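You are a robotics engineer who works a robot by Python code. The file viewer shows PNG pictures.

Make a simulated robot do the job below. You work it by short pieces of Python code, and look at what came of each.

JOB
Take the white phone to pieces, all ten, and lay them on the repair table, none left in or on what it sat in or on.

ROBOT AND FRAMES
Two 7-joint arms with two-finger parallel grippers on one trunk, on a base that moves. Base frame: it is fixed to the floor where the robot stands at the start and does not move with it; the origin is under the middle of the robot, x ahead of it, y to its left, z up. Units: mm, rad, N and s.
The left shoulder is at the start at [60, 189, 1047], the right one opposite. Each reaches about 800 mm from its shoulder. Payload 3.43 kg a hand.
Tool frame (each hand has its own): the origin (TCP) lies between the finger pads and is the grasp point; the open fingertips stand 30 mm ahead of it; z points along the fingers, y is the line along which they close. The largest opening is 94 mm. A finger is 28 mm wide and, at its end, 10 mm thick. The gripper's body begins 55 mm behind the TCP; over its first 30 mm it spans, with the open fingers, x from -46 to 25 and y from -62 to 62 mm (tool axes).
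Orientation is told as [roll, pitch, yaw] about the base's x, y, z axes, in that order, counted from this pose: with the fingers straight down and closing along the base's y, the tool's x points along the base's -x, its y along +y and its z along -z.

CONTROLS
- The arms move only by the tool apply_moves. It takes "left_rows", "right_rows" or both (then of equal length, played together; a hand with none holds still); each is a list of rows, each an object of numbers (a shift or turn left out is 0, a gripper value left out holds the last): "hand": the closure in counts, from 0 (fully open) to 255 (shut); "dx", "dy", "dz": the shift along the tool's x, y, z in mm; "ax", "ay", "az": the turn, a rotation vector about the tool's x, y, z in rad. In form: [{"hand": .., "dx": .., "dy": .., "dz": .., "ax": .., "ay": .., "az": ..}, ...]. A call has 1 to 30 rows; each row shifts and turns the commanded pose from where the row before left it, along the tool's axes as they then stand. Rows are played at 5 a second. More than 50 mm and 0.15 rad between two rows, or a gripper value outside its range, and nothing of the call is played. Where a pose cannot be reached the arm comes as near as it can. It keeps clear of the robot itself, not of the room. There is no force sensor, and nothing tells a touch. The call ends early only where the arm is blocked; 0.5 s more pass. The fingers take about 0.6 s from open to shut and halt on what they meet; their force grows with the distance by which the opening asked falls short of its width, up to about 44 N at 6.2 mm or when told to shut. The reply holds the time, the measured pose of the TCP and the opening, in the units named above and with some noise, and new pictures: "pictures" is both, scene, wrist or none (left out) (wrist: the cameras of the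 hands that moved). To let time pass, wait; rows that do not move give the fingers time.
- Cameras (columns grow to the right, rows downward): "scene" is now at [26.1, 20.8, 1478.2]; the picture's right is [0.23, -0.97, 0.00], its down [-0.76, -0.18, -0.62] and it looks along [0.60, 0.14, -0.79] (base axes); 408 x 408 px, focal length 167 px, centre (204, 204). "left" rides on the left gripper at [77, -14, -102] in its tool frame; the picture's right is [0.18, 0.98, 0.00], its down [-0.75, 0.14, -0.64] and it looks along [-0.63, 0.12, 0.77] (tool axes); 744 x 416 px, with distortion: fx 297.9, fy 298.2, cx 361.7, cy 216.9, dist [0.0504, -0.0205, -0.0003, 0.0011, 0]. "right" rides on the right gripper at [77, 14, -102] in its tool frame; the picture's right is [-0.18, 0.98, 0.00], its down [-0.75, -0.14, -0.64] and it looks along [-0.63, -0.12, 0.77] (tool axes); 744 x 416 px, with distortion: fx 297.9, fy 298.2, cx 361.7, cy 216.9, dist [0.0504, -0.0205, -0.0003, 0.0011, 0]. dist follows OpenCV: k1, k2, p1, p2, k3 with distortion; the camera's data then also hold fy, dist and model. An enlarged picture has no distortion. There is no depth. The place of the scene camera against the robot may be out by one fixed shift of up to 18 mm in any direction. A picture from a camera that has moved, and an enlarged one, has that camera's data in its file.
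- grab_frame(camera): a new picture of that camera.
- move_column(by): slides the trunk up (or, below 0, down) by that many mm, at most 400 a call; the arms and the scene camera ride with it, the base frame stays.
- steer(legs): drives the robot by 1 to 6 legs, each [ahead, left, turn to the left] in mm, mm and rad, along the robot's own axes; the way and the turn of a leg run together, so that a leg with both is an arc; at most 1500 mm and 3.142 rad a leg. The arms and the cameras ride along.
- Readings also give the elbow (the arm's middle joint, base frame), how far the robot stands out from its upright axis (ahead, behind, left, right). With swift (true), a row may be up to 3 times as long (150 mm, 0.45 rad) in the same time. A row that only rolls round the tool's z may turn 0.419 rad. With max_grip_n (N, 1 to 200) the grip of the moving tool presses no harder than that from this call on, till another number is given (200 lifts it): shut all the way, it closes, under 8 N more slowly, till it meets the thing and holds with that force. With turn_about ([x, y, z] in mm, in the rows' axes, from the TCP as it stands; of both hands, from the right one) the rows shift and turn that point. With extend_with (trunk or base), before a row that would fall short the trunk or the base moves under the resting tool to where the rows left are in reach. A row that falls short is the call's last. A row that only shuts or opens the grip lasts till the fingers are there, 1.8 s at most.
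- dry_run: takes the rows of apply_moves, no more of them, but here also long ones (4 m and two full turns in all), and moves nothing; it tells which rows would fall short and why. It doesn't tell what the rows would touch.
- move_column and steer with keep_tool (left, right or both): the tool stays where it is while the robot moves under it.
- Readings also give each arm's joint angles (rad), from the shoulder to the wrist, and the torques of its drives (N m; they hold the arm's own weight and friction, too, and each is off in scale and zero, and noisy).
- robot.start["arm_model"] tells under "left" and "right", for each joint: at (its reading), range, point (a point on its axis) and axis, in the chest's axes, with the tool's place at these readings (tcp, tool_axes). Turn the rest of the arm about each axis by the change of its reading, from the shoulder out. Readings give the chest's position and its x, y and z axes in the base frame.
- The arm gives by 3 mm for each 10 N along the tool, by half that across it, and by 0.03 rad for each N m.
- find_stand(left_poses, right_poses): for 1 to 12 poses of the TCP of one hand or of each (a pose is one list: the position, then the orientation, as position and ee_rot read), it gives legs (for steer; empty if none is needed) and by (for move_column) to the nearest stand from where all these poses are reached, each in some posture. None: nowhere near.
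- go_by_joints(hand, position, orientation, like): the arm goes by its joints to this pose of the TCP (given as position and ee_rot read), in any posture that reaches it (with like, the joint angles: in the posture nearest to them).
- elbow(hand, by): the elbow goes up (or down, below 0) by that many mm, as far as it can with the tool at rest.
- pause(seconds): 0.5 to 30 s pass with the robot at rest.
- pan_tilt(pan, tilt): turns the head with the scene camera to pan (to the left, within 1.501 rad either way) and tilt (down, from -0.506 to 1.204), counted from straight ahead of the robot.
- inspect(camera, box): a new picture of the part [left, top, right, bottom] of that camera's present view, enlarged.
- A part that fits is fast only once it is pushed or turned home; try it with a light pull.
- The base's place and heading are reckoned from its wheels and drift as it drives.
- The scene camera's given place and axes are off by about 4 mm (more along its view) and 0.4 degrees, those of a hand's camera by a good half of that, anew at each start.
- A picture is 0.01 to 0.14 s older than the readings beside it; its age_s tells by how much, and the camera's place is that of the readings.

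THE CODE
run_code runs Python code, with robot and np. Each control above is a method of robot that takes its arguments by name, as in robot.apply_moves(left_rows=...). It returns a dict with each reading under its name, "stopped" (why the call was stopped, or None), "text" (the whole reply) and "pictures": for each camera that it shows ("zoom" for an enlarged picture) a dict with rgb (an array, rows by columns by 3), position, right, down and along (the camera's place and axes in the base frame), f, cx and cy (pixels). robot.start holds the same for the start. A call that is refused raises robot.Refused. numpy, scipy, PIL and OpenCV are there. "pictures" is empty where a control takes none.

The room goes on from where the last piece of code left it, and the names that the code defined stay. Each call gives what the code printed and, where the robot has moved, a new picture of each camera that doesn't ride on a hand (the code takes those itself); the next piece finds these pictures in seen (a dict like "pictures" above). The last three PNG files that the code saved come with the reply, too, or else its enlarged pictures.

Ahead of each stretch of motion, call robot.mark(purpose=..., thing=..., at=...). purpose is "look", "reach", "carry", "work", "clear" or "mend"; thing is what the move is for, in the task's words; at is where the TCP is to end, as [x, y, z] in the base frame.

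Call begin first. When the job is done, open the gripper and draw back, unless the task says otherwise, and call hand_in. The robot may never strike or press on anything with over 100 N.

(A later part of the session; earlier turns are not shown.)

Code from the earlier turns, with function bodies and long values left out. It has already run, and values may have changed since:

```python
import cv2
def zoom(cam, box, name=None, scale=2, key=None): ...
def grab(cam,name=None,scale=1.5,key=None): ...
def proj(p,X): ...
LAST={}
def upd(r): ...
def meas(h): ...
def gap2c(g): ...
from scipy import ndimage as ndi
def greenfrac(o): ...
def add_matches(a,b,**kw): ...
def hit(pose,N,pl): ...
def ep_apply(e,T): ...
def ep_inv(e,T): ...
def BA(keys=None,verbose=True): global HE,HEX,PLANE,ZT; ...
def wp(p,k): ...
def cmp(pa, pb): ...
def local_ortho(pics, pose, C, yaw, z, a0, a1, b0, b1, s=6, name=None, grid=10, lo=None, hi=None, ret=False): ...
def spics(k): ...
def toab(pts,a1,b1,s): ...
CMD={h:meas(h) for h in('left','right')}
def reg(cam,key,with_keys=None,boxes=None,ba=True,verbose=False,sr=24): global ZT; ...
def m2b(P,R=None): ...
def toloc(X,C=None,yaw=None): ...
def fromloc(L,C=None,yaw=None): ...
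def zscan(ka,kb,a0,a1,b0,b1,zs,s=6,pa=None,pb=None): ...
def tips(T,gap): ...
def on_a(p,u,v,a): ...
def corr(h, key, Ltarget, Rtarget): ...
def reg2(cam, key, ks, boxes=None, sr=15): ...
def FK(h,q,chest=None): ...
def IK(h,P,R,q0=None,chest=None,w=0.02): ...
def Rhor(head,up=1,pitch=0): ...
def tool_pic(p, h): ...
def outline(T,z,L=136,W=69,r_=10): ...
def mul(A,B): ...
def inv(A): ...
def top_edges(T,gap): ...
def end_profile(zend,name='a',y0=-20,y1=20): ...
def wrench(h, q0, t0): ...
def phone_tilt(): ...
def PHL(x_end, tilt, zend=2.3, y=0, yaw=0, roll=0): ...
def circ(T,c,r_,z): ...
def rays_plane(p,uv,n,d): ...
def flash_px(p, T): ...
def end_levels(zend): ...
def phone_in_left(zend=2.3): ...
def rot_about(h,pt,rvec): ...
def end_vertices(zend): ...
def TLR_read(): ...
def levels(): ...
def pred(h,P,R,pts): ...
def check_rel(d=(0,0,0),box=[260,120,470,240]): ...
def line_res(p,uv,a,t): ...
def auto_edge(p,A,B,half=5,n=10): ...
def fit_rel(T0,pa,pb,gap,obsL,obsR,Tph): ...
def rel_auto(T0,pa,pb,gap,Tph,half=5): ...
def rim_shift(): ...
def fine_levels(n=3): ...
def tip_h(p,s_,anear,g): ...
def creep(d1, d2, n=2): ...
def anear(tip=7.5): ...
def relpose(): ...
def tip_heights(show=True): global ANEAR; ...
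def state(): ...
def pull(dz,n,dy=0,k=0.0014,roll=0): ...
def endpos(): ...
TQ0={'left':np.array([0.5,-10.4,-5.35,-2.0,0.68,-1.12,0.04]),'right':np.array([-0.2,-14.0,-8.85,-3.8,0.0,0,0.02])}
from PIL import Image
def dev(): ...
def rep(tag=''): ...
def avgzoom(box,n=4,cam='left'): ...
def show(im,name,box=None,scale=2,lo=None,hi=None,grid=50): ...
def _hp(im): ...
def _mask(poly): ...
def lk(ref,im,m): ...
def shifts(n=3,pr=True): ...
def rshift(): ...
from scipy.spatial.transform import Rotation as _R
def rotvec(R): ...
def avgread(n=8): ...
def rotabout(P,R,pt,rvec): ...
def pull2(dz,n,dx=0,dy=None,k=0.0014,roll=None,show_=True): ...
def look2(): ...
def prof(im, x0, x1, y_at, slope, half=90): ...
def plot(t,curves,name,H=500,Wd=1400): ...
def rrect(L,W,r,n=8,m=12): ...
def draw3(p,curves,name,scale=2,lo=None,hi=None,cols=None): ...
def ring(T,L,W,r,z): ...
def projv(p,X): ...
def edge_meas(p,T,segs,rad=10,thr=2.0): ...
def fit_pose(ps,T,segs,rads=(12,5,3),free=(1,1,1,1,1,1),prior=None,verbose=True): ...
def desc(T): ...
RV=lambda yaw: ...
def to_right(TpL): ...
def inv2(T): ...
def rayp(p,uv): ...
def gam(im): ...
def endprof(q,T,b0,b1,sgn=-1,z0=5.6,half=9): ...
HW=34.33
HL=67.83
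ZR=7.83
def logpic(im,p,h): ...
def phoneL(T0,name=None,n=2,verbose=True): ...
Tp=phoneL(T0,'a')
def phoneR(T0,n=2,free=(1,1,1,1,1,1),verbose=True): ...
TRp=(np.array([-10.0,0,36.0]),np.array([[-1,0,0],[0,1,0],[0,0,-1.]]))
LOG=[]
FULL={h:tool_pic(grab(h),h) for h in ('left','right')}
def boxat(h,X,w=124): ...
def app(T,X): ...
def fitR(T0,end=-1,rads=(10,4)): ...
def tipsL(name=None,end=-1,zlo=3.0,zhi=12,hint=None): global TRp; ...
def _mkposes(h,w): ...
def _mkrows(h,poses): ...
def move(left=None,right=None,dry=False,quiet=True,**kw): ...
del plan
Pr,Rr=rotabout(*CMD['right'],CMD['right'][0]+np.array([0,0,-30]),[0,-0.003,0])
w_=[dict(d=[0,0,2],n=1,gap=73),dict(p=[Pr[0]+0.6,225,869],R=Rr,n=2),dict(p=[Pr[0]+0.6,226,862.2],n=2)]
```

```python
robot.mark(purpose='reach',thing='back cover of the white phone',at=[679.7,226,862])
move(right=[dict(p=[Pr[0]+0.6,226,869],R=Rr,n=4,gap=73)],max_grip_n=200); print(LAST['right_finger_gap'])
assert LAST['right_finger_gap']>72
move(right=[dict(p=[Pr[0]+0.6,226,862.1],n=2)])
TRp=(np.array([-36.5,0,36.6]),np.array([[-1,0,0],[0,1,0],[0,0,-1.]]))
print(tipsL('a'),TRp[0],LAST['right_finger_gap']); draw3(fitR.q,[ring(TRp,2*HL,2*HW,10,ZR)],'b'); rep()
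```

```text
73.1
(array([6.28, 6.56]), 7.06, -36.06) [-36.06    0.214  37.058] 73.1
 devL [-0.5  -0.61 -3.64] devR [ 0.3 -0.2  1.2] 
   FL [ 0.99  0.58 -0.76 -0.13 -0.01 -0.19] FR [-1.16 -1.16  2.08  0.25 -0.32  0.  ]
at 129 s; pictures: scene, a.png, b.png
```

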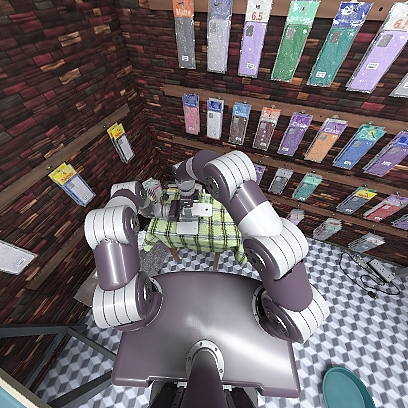

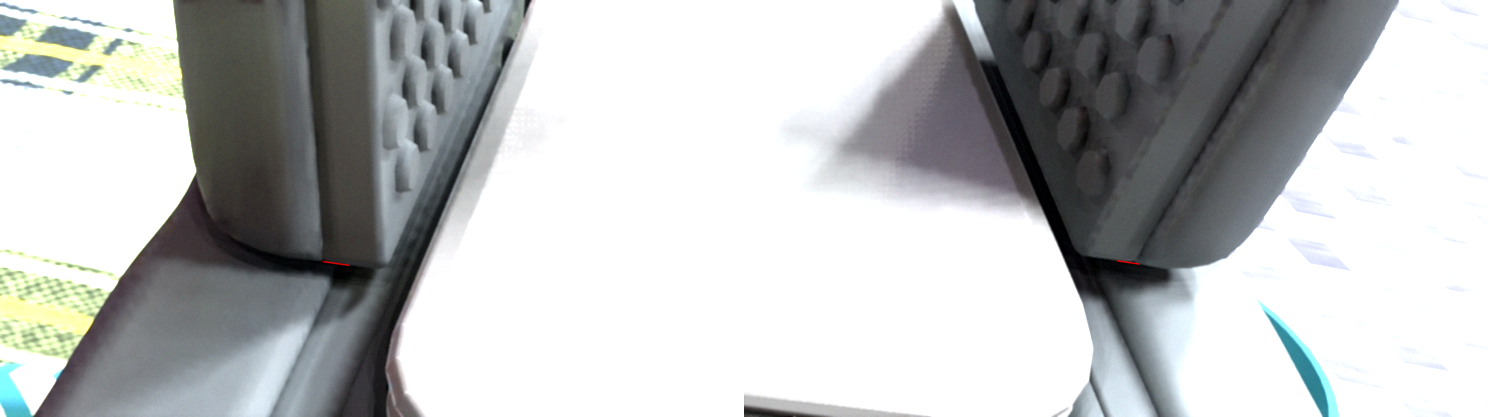

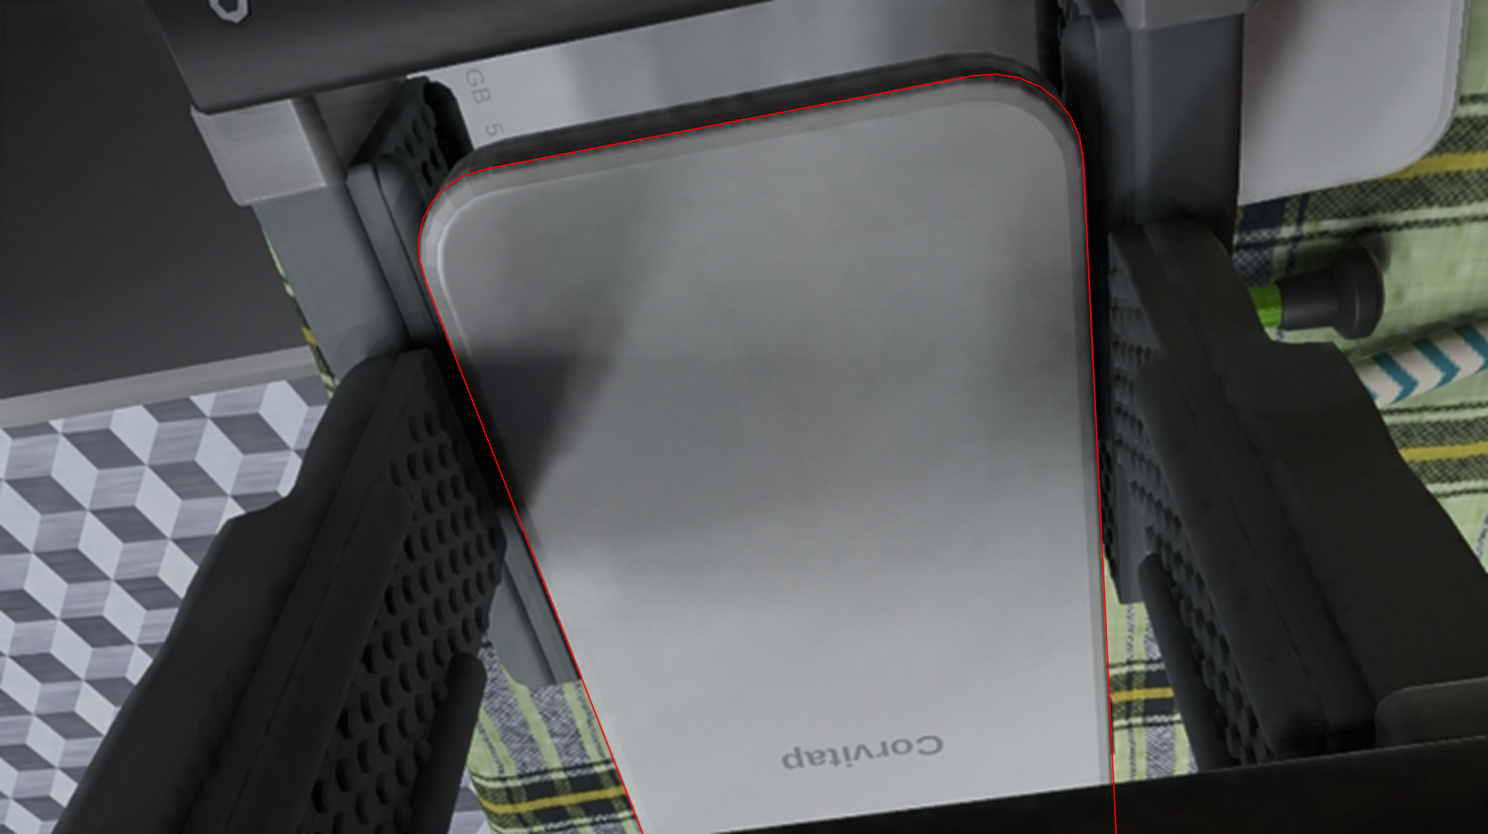

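```python
r=robot.pause(seconds=0.5); upd(r); rep(); print(LAST['chest position'],LAST['left_joint angles'],LAST['right_joint angles'])
print(tipsL('a'),TRp[0])
zoom('scene',[165,190,215,230],'b',scale=2);
```

```text
devL [-0.5  -0.71 -3.54] devR [ 0.2 -0.3  1.5] 
   FL [ 0.1   0.3   0.04  0.05  0.01 -0.03] FR [ 0.64  0.45  1.9  -0.14  0.13  0.01]
[235.9, 136.2, 1047.4] [0.248, 0.993, 0.808, 1.028, -1.801, -1.653, -2.841] [-0.637, 0.749, 0.199, 1.368, -0.014, 0.841, 2.22]
(array([6.56, 6.78]), 7.39, -36.04) [-36.042   0.22   37.393]
at 129 s; pictures: scene, a.png, b.png
```

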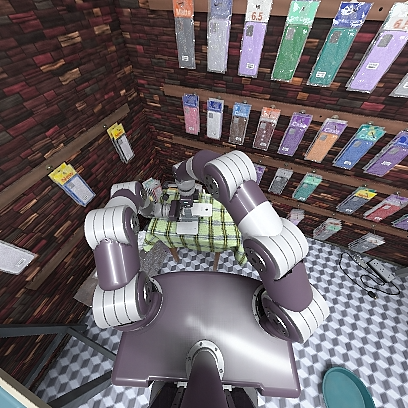

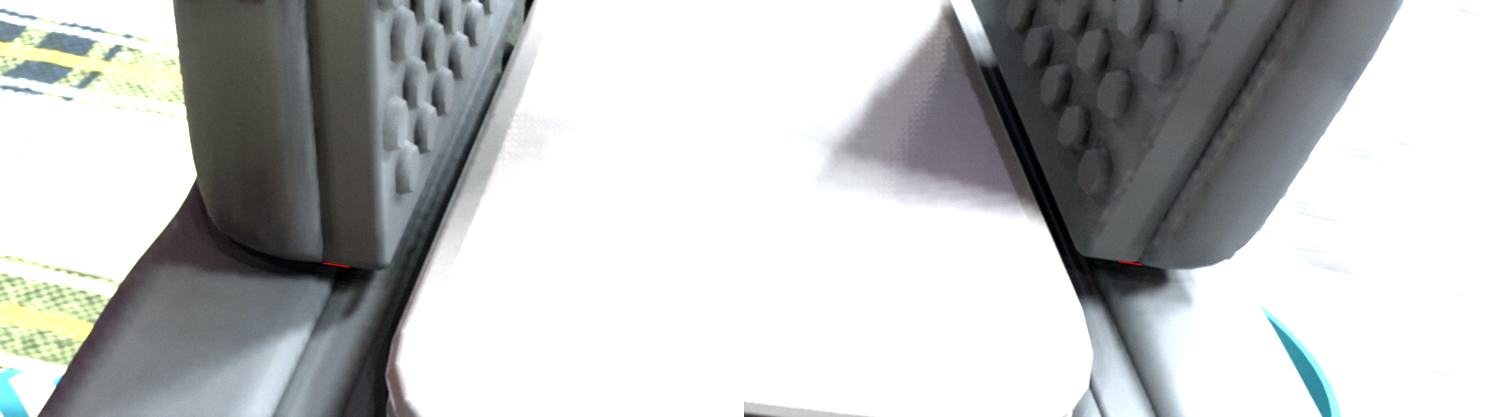

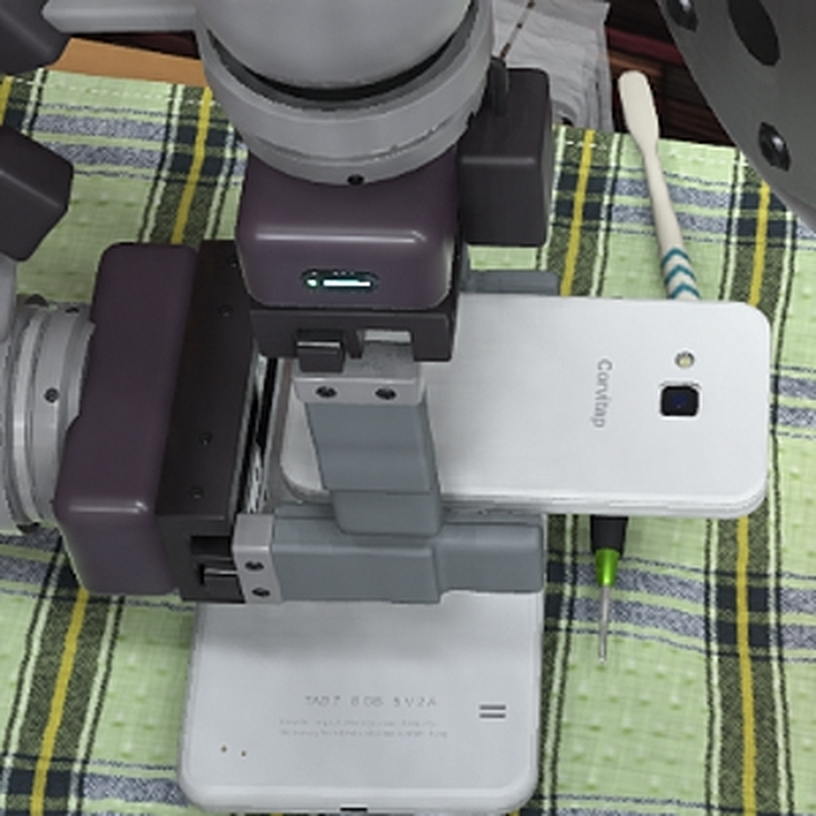

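```python
robot.mark(purpose='work',thing='back cover of the white phone',at=[679.7,226,885])
move(right=[dict(d=[0,0,-0.9],n=1)])
t=tipsL(); print(t)
if t[0].mean()>6.2:
    move(right=[dict(d=[0,0,5.8-t[0].mean()],n=1)]); print(tipsL())
move(right=[dict(d=[0,0,0],n=1,gap=0)],max_grip_n=200)
print(tipsL('a'),TRp[0],LAST['right_finger_gap'],LAST['left_finger_gap']); rep()
def endp(n=4):
    im,p=avgzoom([320,205,444,275],n,'left'); q=tool_pic(p,'left'); q['rgb']=im
    t,pr,_,_=endprof(q,Tp,-14,14,half=6); return t,pr.mean(1)
tE,PE0=endp(6)
def edge_at(t,pr,t0,w=0.3,lin=False):
    m=(t>t0-w)&(t<t0+w); p_=np.exp(pr) if lin else pr; d=np.abs(np.gradient(p_))[m]; d=np.clip(d-0.3*d.max(),0,None); return (t[m]*d).sum()/d.sum()
plot(tE*10,[PE0],'b')
```

```text
(array([5.88, 6.04]), 6.51, -35.91)
(array([6.12, 6.04]), 6.76, -36.34) [-36.338  -0.089  36.764] 68.0 72.5
 devL [-0.5  -0.61 -3.64] devR [0.5 0.1 1.7] 
   FL [ 0.28  0.33  0.7   0.17 -0.04  0.  ] FR [-0.34 -0.1   1.33 -0.   -0.04  0.04]
at 131 s; pictures: scene, a.png, b.png
```

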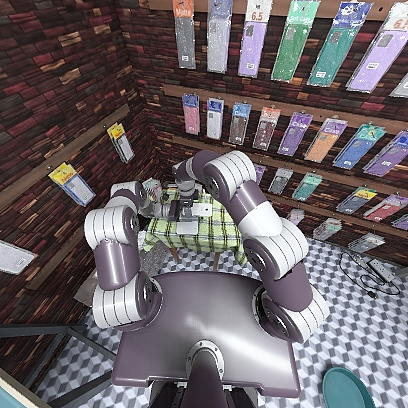

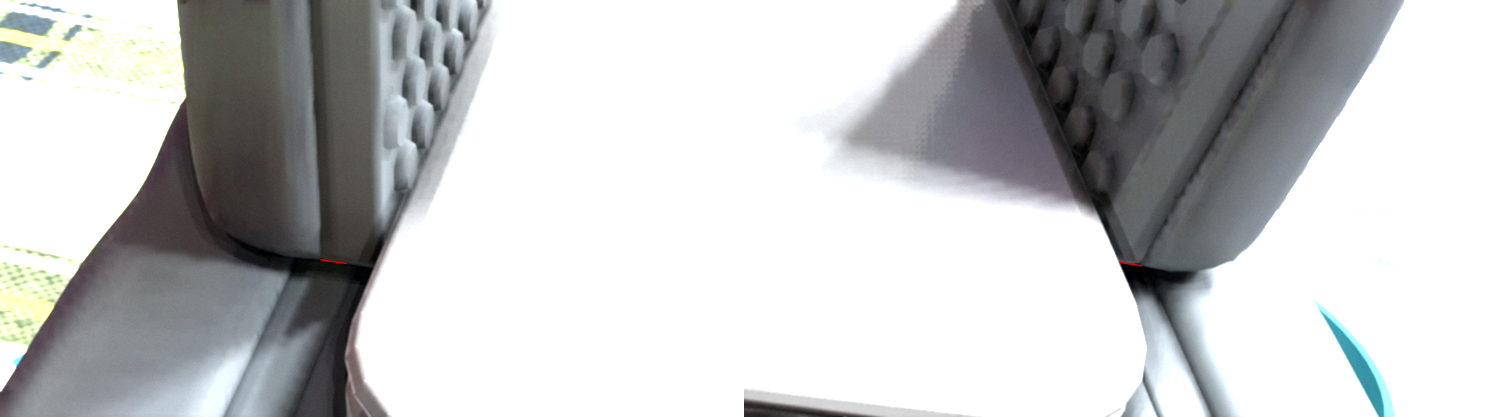

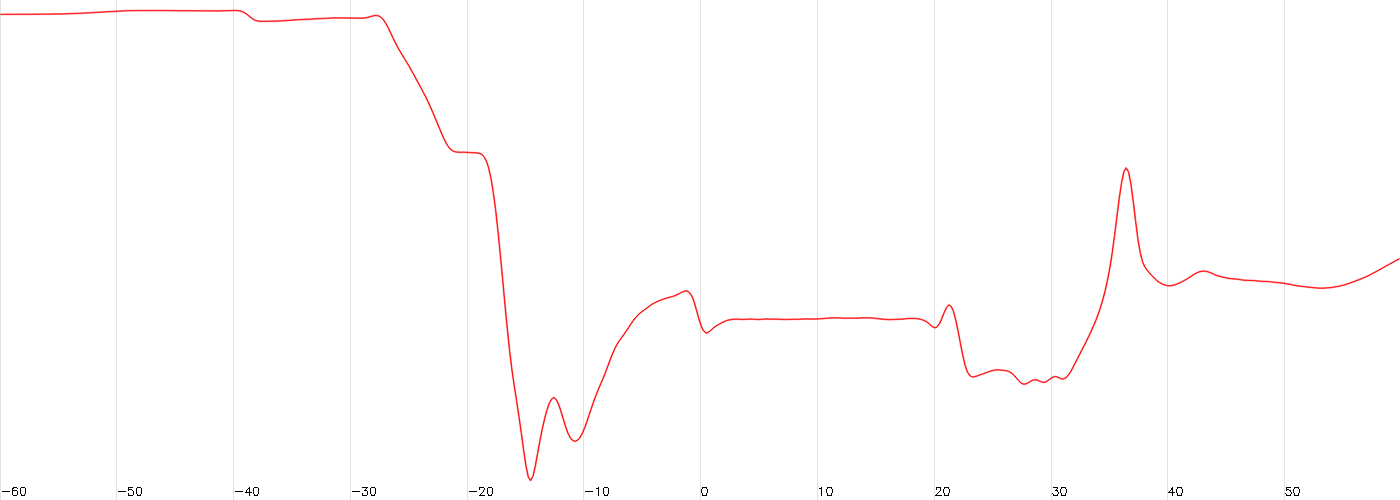

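```python
for h in TQ0: TQ0[h]=np.array(LAST[h+'_joint torques'],float)
E0=[edge_at(tE,PE0,-1.72,lin=True),edge_at(tE,PE0,-0.03,0.15),edge_at(tE,PE0,2.22,0.15)]
def look3():
    g=LAST['right_finger_gap']
    wl=wrench('left',None,TQ0['left']); wr=wrench('right',None,TQ0['right'])
    t,pe=endp(3); E=[edge_at(t,pe,E0[0],lin=True),edge_at(t,pe,E0[1],0.15),edge_at(t,pe,E0[2],0.15)]
    d=-(np.array(E)-E0)/0.71
    tp=tipsL('a') if g>60 else None
    print('tips',tp,'gap',g,LAST['left_finger_gap'],'rise rim/wall/seam',np.round(d,3),'F',np.round((wr[:3]-wl[:3])/2,1),'ML',np.round(wl[3:],2),'MR',np.round(wr[3:],2),'zc',round(CMD['right'][0][2],1))
    return tp,d,g
def pull3(dz,n,dx=0,dy=0,k=-0.0002,roll=None,pt=(679.7,226,835)):
    roll=-0.0006*dz if roll is None else roll
    Pl,Rl=rotabout(*CMD['left'],pt,[k*dz,0,0])
    Pr,Rr=rotabout(*CMD['right'],CMD['right'][0]+np.array([0,0,-29]),[0,roll,0]); Pr=Pr+np.array([dx,dy,dz])
    move(left=[dict(p=Pl,R=Rl,n=n)],right=[dict(p=Pr,R=Rr,n=n)])
    return look3()
tp0,_,_=look3()
for dz in (5,4,3):
    tp,d,g=pull3(dz,2)
    if g<60 or abs(d[0]-d[2])>0.3 or abs(tp[1]-tp0[1])>0.25 or np.abs(tp[0]-tp0[0]).max()>0.3: break
```

```text
tips (array([6.1 , 6.04]), 6.71, -36.33) gap 68.0 72.5 rise rim/wall/seam [0.    0.001 0.011] F [0. 0. 0.] ML [0. 0. 0.] MR [0. 0. 0.] zc 861.2
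tips (array([6.1 , 6.08]), 6.67, -36.31) gap 68.0 72.5 rise rim/wall/seam [0.06  0.057 0.009] F [ 0.1 -0.5  6.4] ML [ 0.15 -0.01  0.18] MR [-0.49  0.11 -0.12] zc 866.2
tips (array([6.24, 6.14]), 6.82, -36.36) gap 68.0 72.5 rise rim/wall/seam [0.079 0.109 0.012] F [-0.  -0.6 11.9] ML [-0.08  0.19 -0.1 ] MR [-0.35  0.64 -0.01] zc 870.2
tips (array([6.32, 6.22]), 7.0, -36.43) gap 68.0 72.5 rise rim/wall/seam [0.039 0.131 0.025] F [-2.2 -2.3 15.8] ML [0.05 0.13 0.15] MR [ 0.1   0.03 -0.01] zc 873.2
at 133 s; pictures: scene, a.png
```

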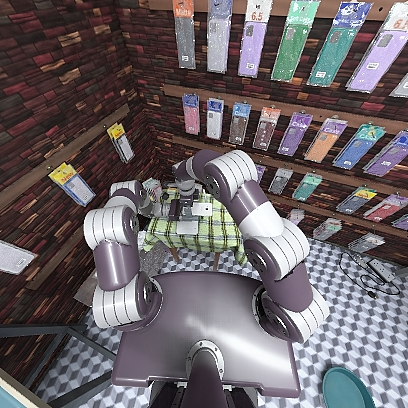

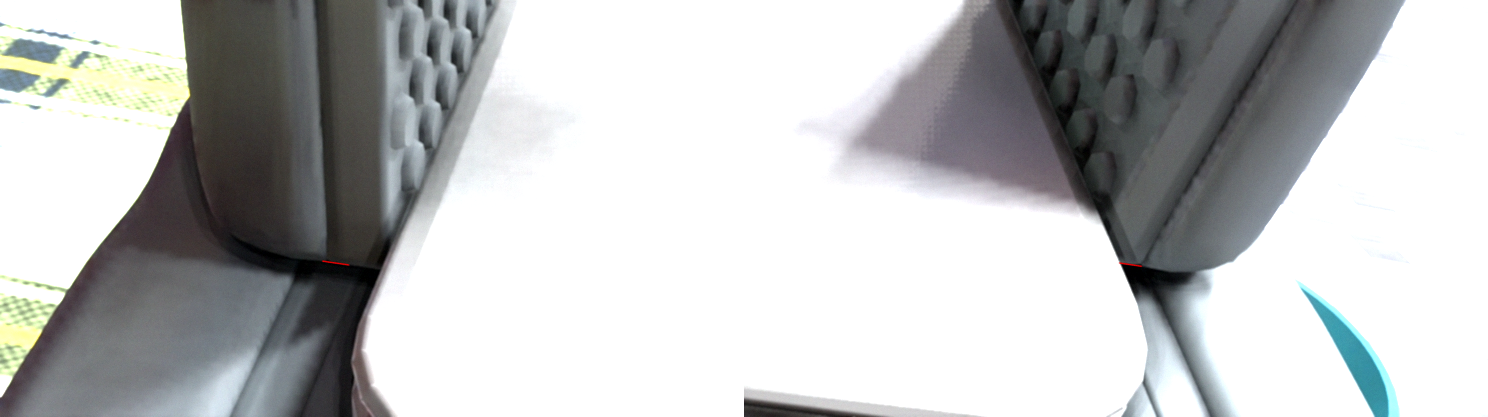

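```python
t,PE1=endp(8)
m=(t>-4.3)&(t<4.2)
plot(t[m]*10,[PE0[m],PE1[m]],'a',H=700)
im,p=avgzoom([320,205,444,275],8,'left'); show(gam(im),'b')
im,p=avgzoom([410,215,490,260],8,'left'); show(gam(im),'c')
```

```text
at 133 s; pictures: a.png, b.png, c.png
```

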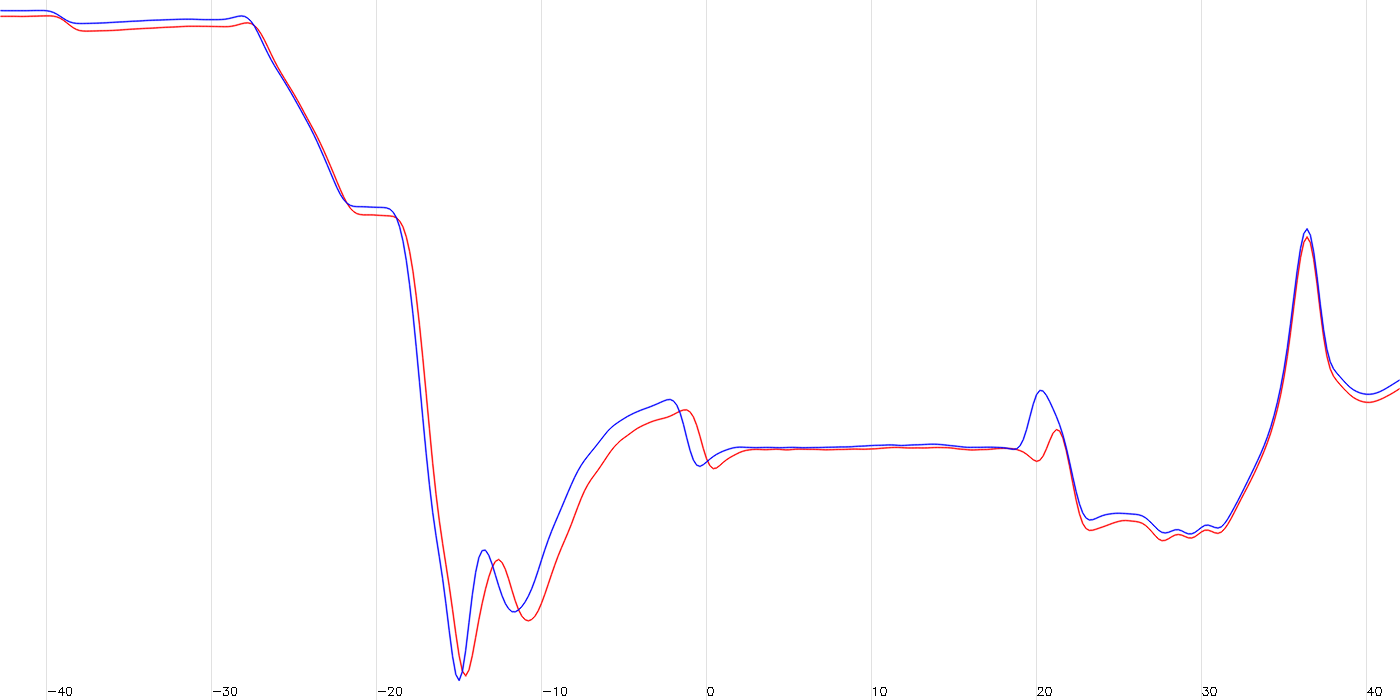

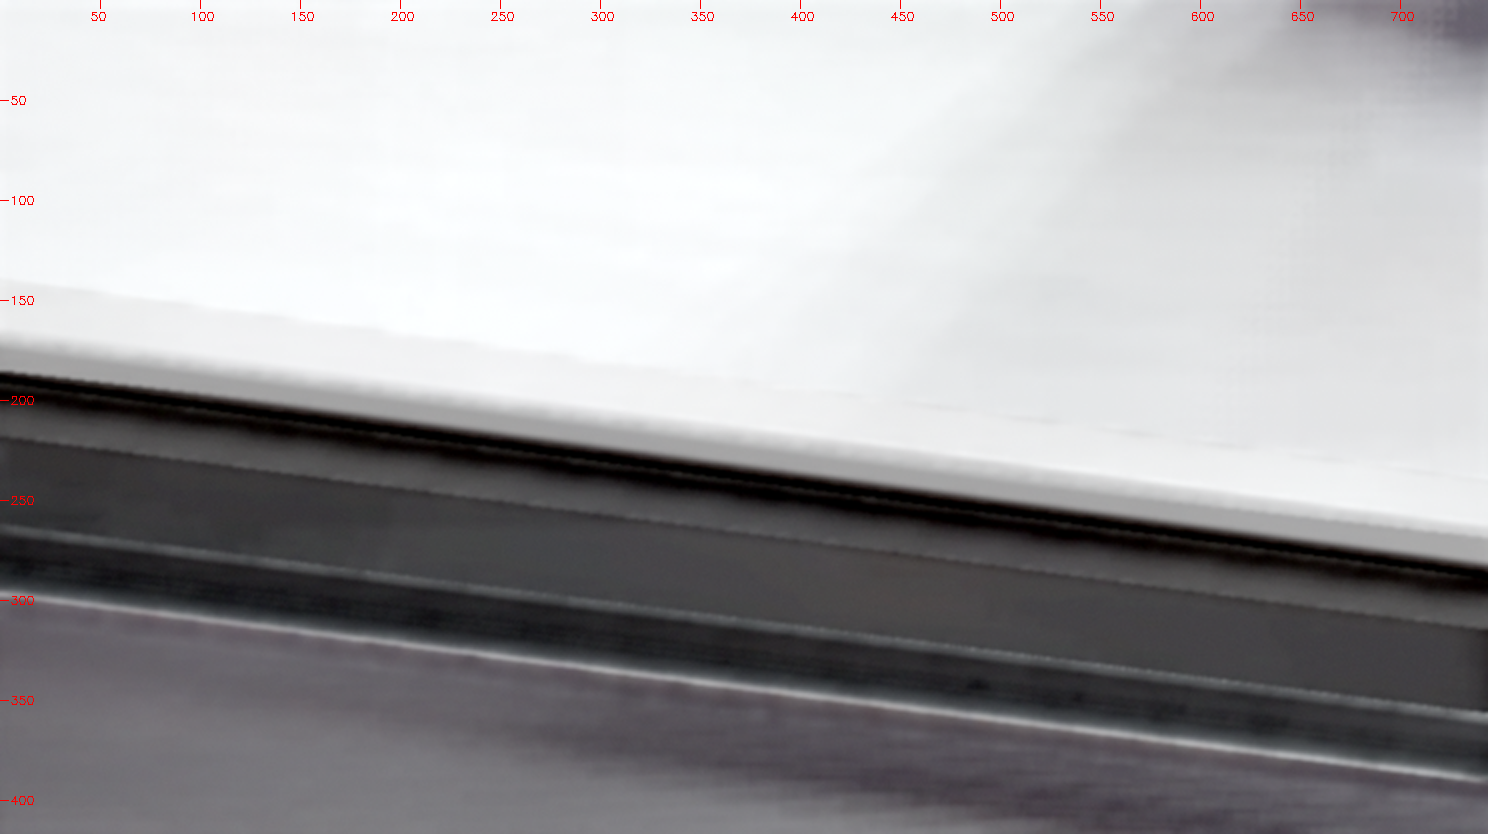

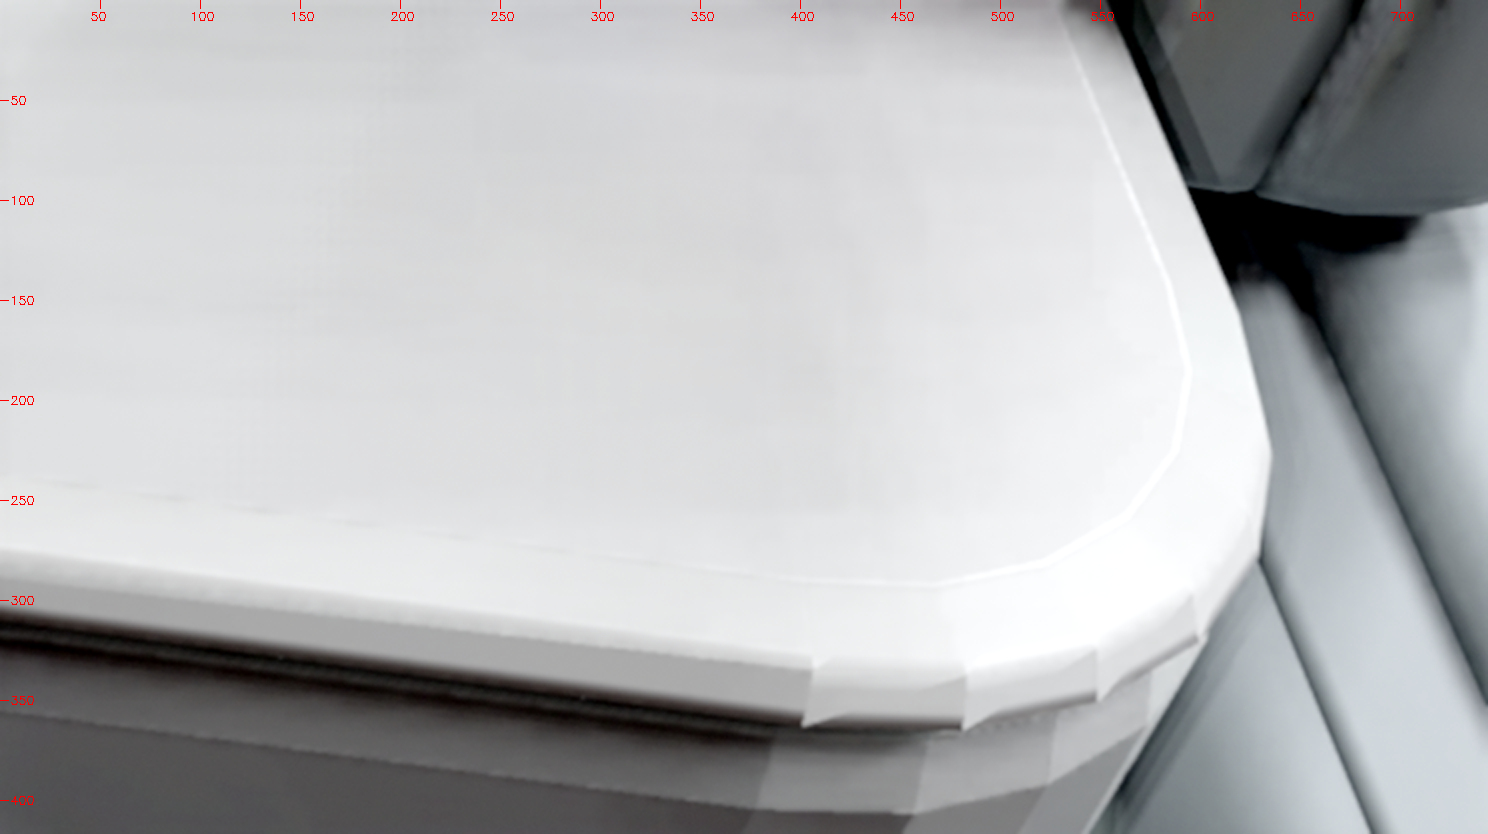

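```python
robot.mark(purpose='reach',thing='back cover of the white phone',at=[679.7,226,862.7])
tp,d,g=pull3(-12,2)
move(right=[dict(d=[0,0,0],n=1,gap=72),dict(d=[0,0,1.4],n=2)])
TRp=(TRp[0]+np.array([0,0,1.2]),TRp[1])
print(tipsL('a'),LAST['right_finger_gap'])
```

```text
tips (array([6.24, 6.02]), 6.91, -36.4) gap 68.0 72.5 rise rim/wall/seam [-0.031  0.029  0.032] F [ 0.8  0.4 -0.5] ML [-0.36  0.06 -0.18] MR [-0.18  0.27 -0.04] zc 861.2
(array([6.68, 6.56]), 7.21, -35.64) 72.2
at 135 s; pictures: scene, a.png
```

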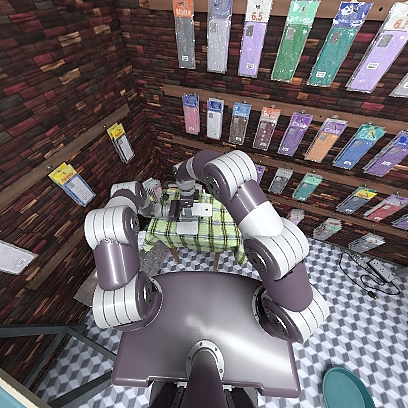

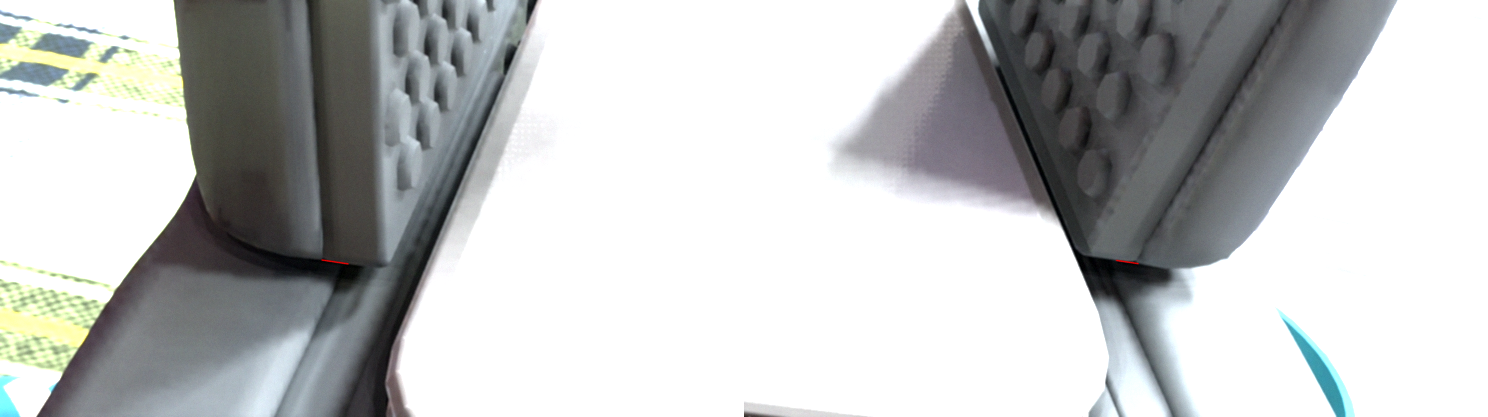

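```python
move(right=[dict(d=[0,0,0.8],n=2)])
TRp=(TRp[0]+np.array([0,0,0.8]),TRp[1])
t=tipsL('a'); print(t,LAST['right_finger_gap'])
```

```text
(array([6.68, 6.56]), 7.22, -35.72) 72.2
at 135 s; pictures: scene, a.png
```

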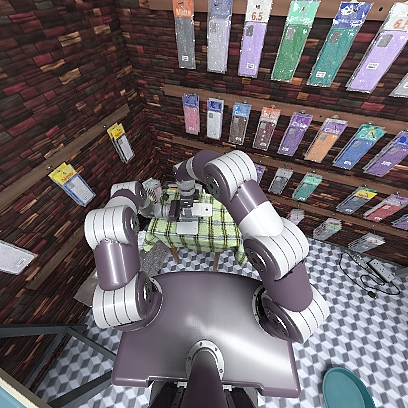

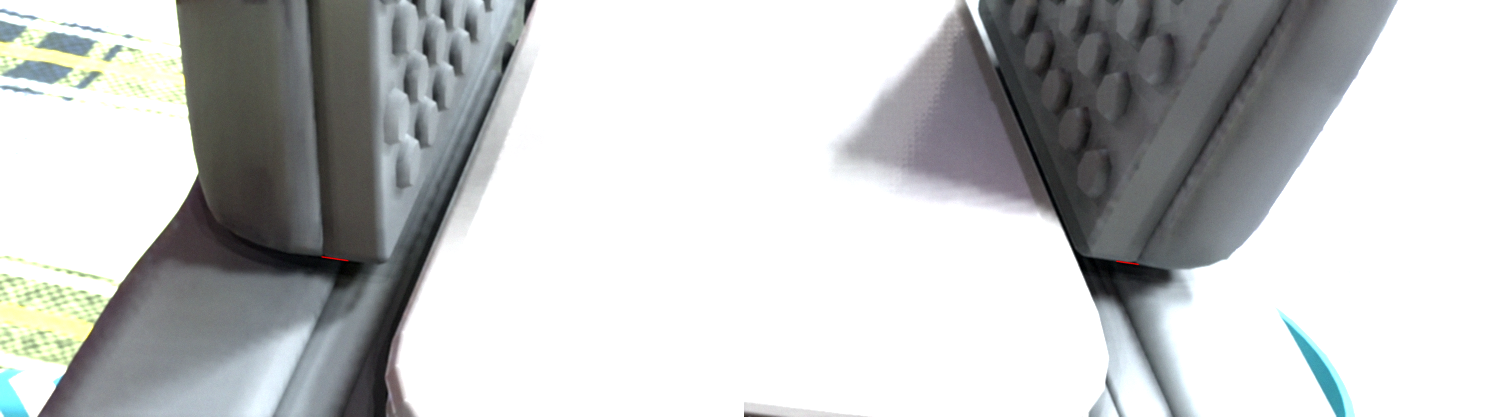

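```python
move(right=[dict(d=[0,0,0.7],n=2)])
TRp=(TRp[0]+np.array([0,0,0.6]),TRp[1])
t=tipsL('a'); print(t,LAST['right_finger_gap'])
```

```text
(array([7.9 , 7.72]), 8.49, -35.51) 72.2
at 136 s; pictures: scene, a.png
```

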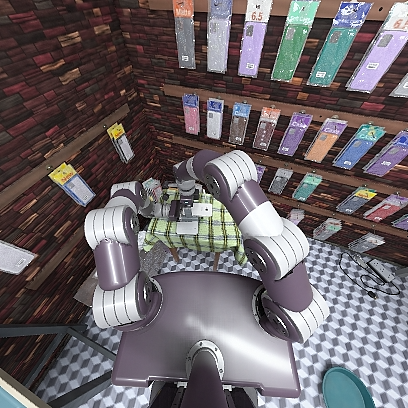

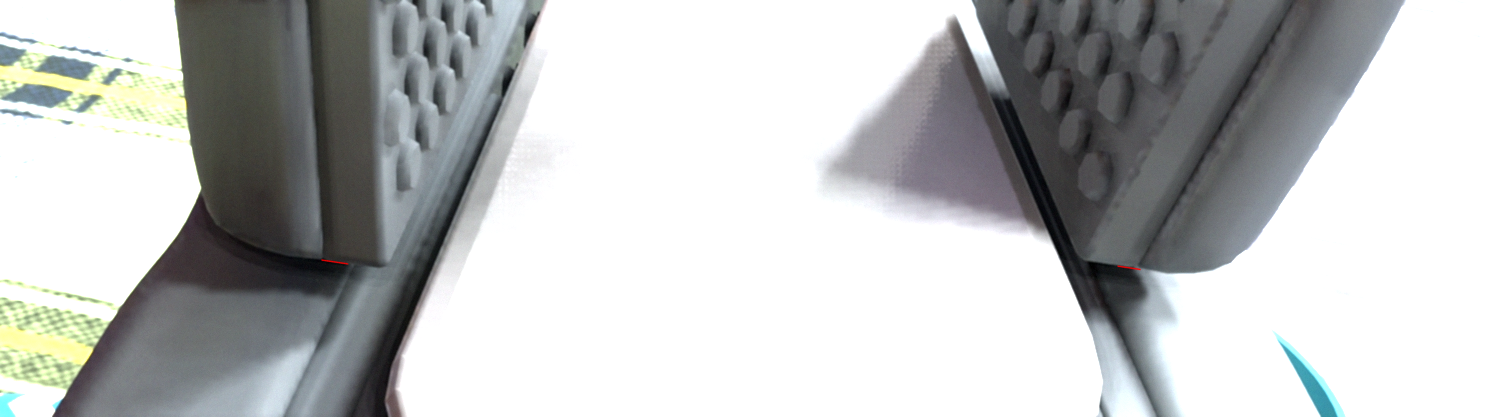

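```python
robot.mark(purpose='work',thing='back cover of the white phone',at=[679.7,226,864])
move(right=[dict(d=[0,0,0],n=1,gap=58),dict(d=[0,0,0],n=4)],max_grip_n=3)
print(LAST['right_finger_gap']); print(tipsL('a')); rep()
```

```text
69.0
(array([8.14, 7.98]), 8.62, -36.12)
 devL [ 0.4  -2.11 -1.14] devR [-1.1 -0.2  1.4] 
   FL [ 0.12 -0.22 -1.   -0.19  0.03 -0.12] FR [ 1.08 -0.06  0.39 -0.05  0.12 -0.04]
at 138 s; pictures: scene, a.png
```

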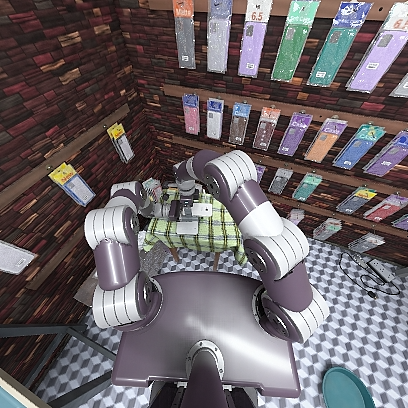

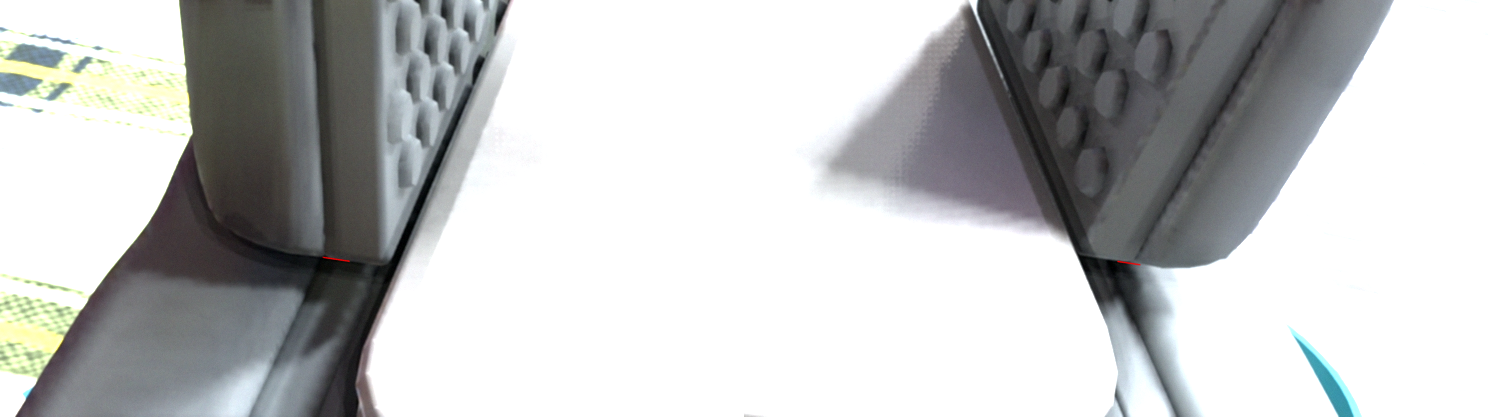

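```python
r=robot.pause(seconds=0.8); upd(r); print(LAST['right_finger_gap']); print(tipsL('a')); rep()
```

```text
69.0
(array([8.06, 7.9 ]), 8.64, -36.05)
 devL [ 0.4  -2.11 -1.14] devR [-1.1 -0.2  1.4] 
   FL [-0.29 -0.32 -0.56 -0.09  0.05 -0.06] FR [ 1.15  0.13  0.01 -0.07  0.14 -0.04]
at 138 s; pictures: scene, a.png
```

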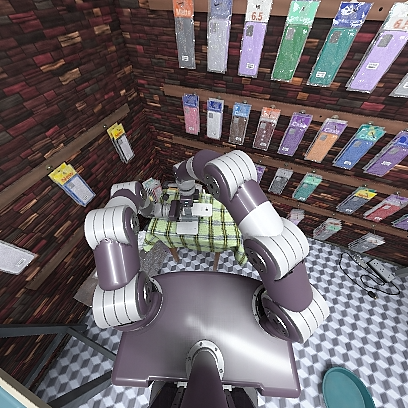

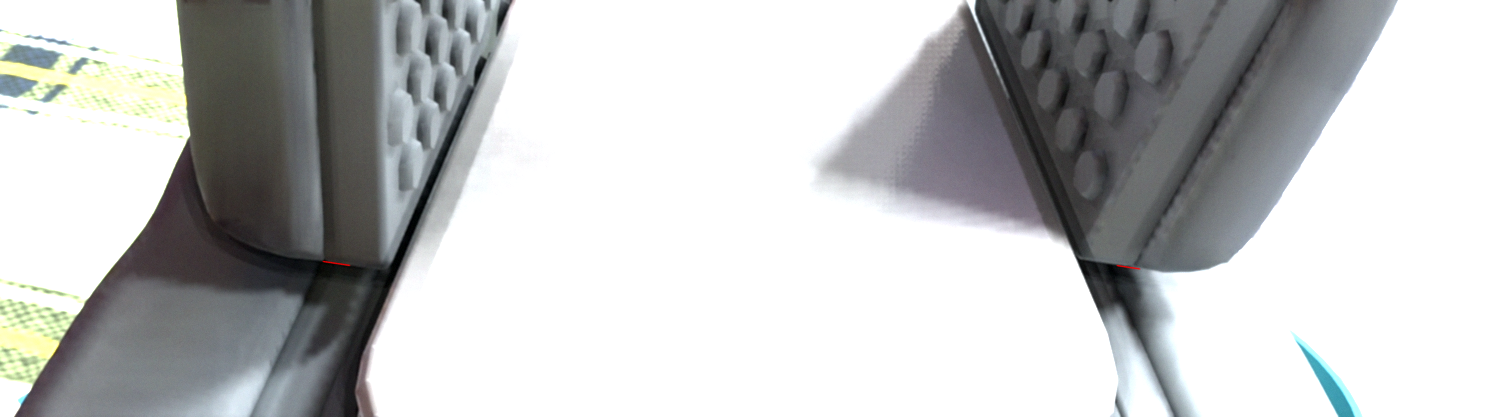

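```python
tE,PE0=endp(6)
E0=[edge_at(tE,PE0,-1.72,lin=True),edge_at(tE,PE0,-0.03,0.15),edge_at(tE,PE0,2.22,0.15)]
move(right=[dict(d=[0,0,0],n=3)],max_grip_n=12)
tp,d,g=look3(); print(TRp[0])
```

```text
tips (array([8.02, 7.94]), 8.6, -36.0) gap 68.6 72.5 rise rim/wall/seam [0.005 0.139 0.014] F [ 0.7 -0.2  0.5] ML [-0.08  0.03  0.04] MR [ 0.01  0.08 -0.04] zc 864.1
[-35.997  -0.158  38.596]
at 139 s; pictures: scene, a.png
```

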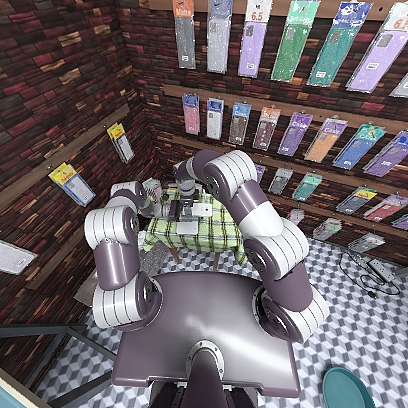

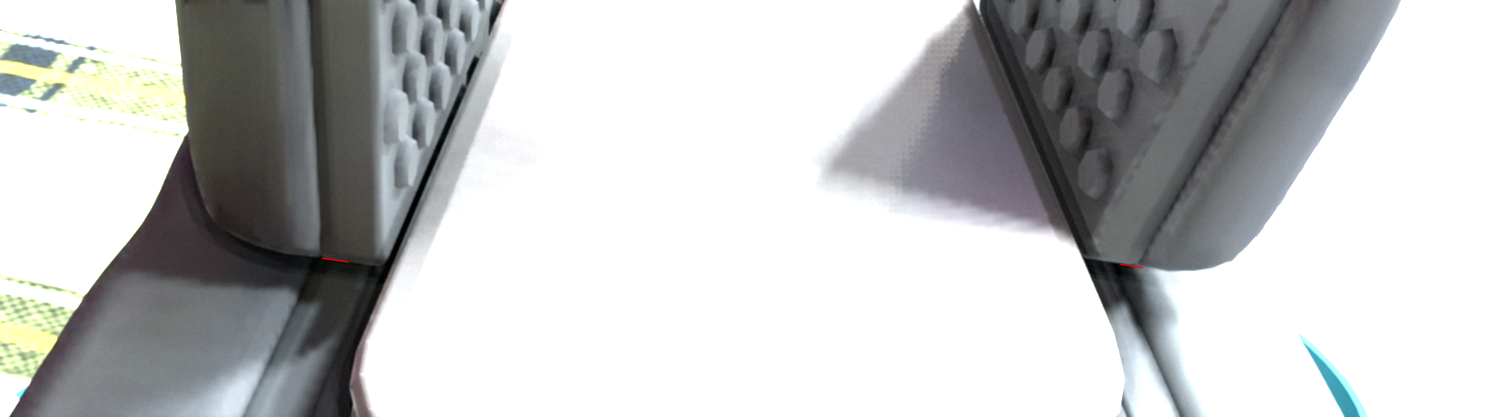

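```python
t,PE2=endp(8)
m=(t>-4.3)&(t<4.2)
plot(t[m]*10,[PE0[m],PE2[m],PE1[m]],'a',H=700); print(E0)
```

```text
[np.float64(-1.741874455470105), np.float64(-0.11226676590948233), np.float64(2.203134860921353)]
at 139 s; pictures: a.png
```

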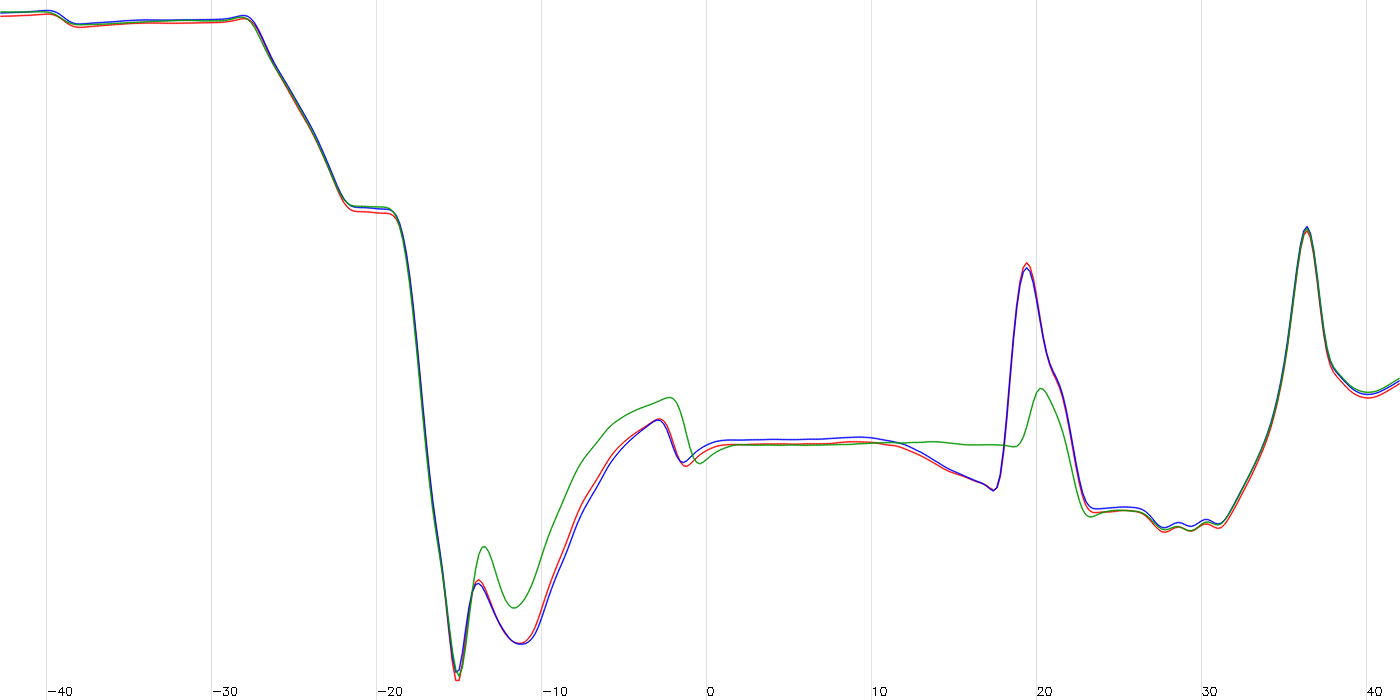

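```python
b2=boxat('right',app(TRp,[[-68,22,8],[-68,-22,8]])); print(b2)
im,p=avgzoom(b2,10,'right'); q=tool_pic(p,'right'); q['rgb']=im
tR,prR,nR,cR=endprof(q,TRp,-18,18,half=4); print(nR,cR)
plot(tR*10,[prR.mean(1)],'a'); show(gam(im),'b')
im,p=avgzoom([255,205,335,250],8,'left'); a_=gam(im); im,p=avgzoom([410,225,490,270],8,'left'); show(np.vstack([a_[100:],gam(im)[100:]]),'c',scale=1.6)
```

```text
[284, 68, 408, 138]
[-0.95   0.    -0.313] [-112.159   15.334  139.801]
at 139 s; pictures: a.png, b.png, c.png
```

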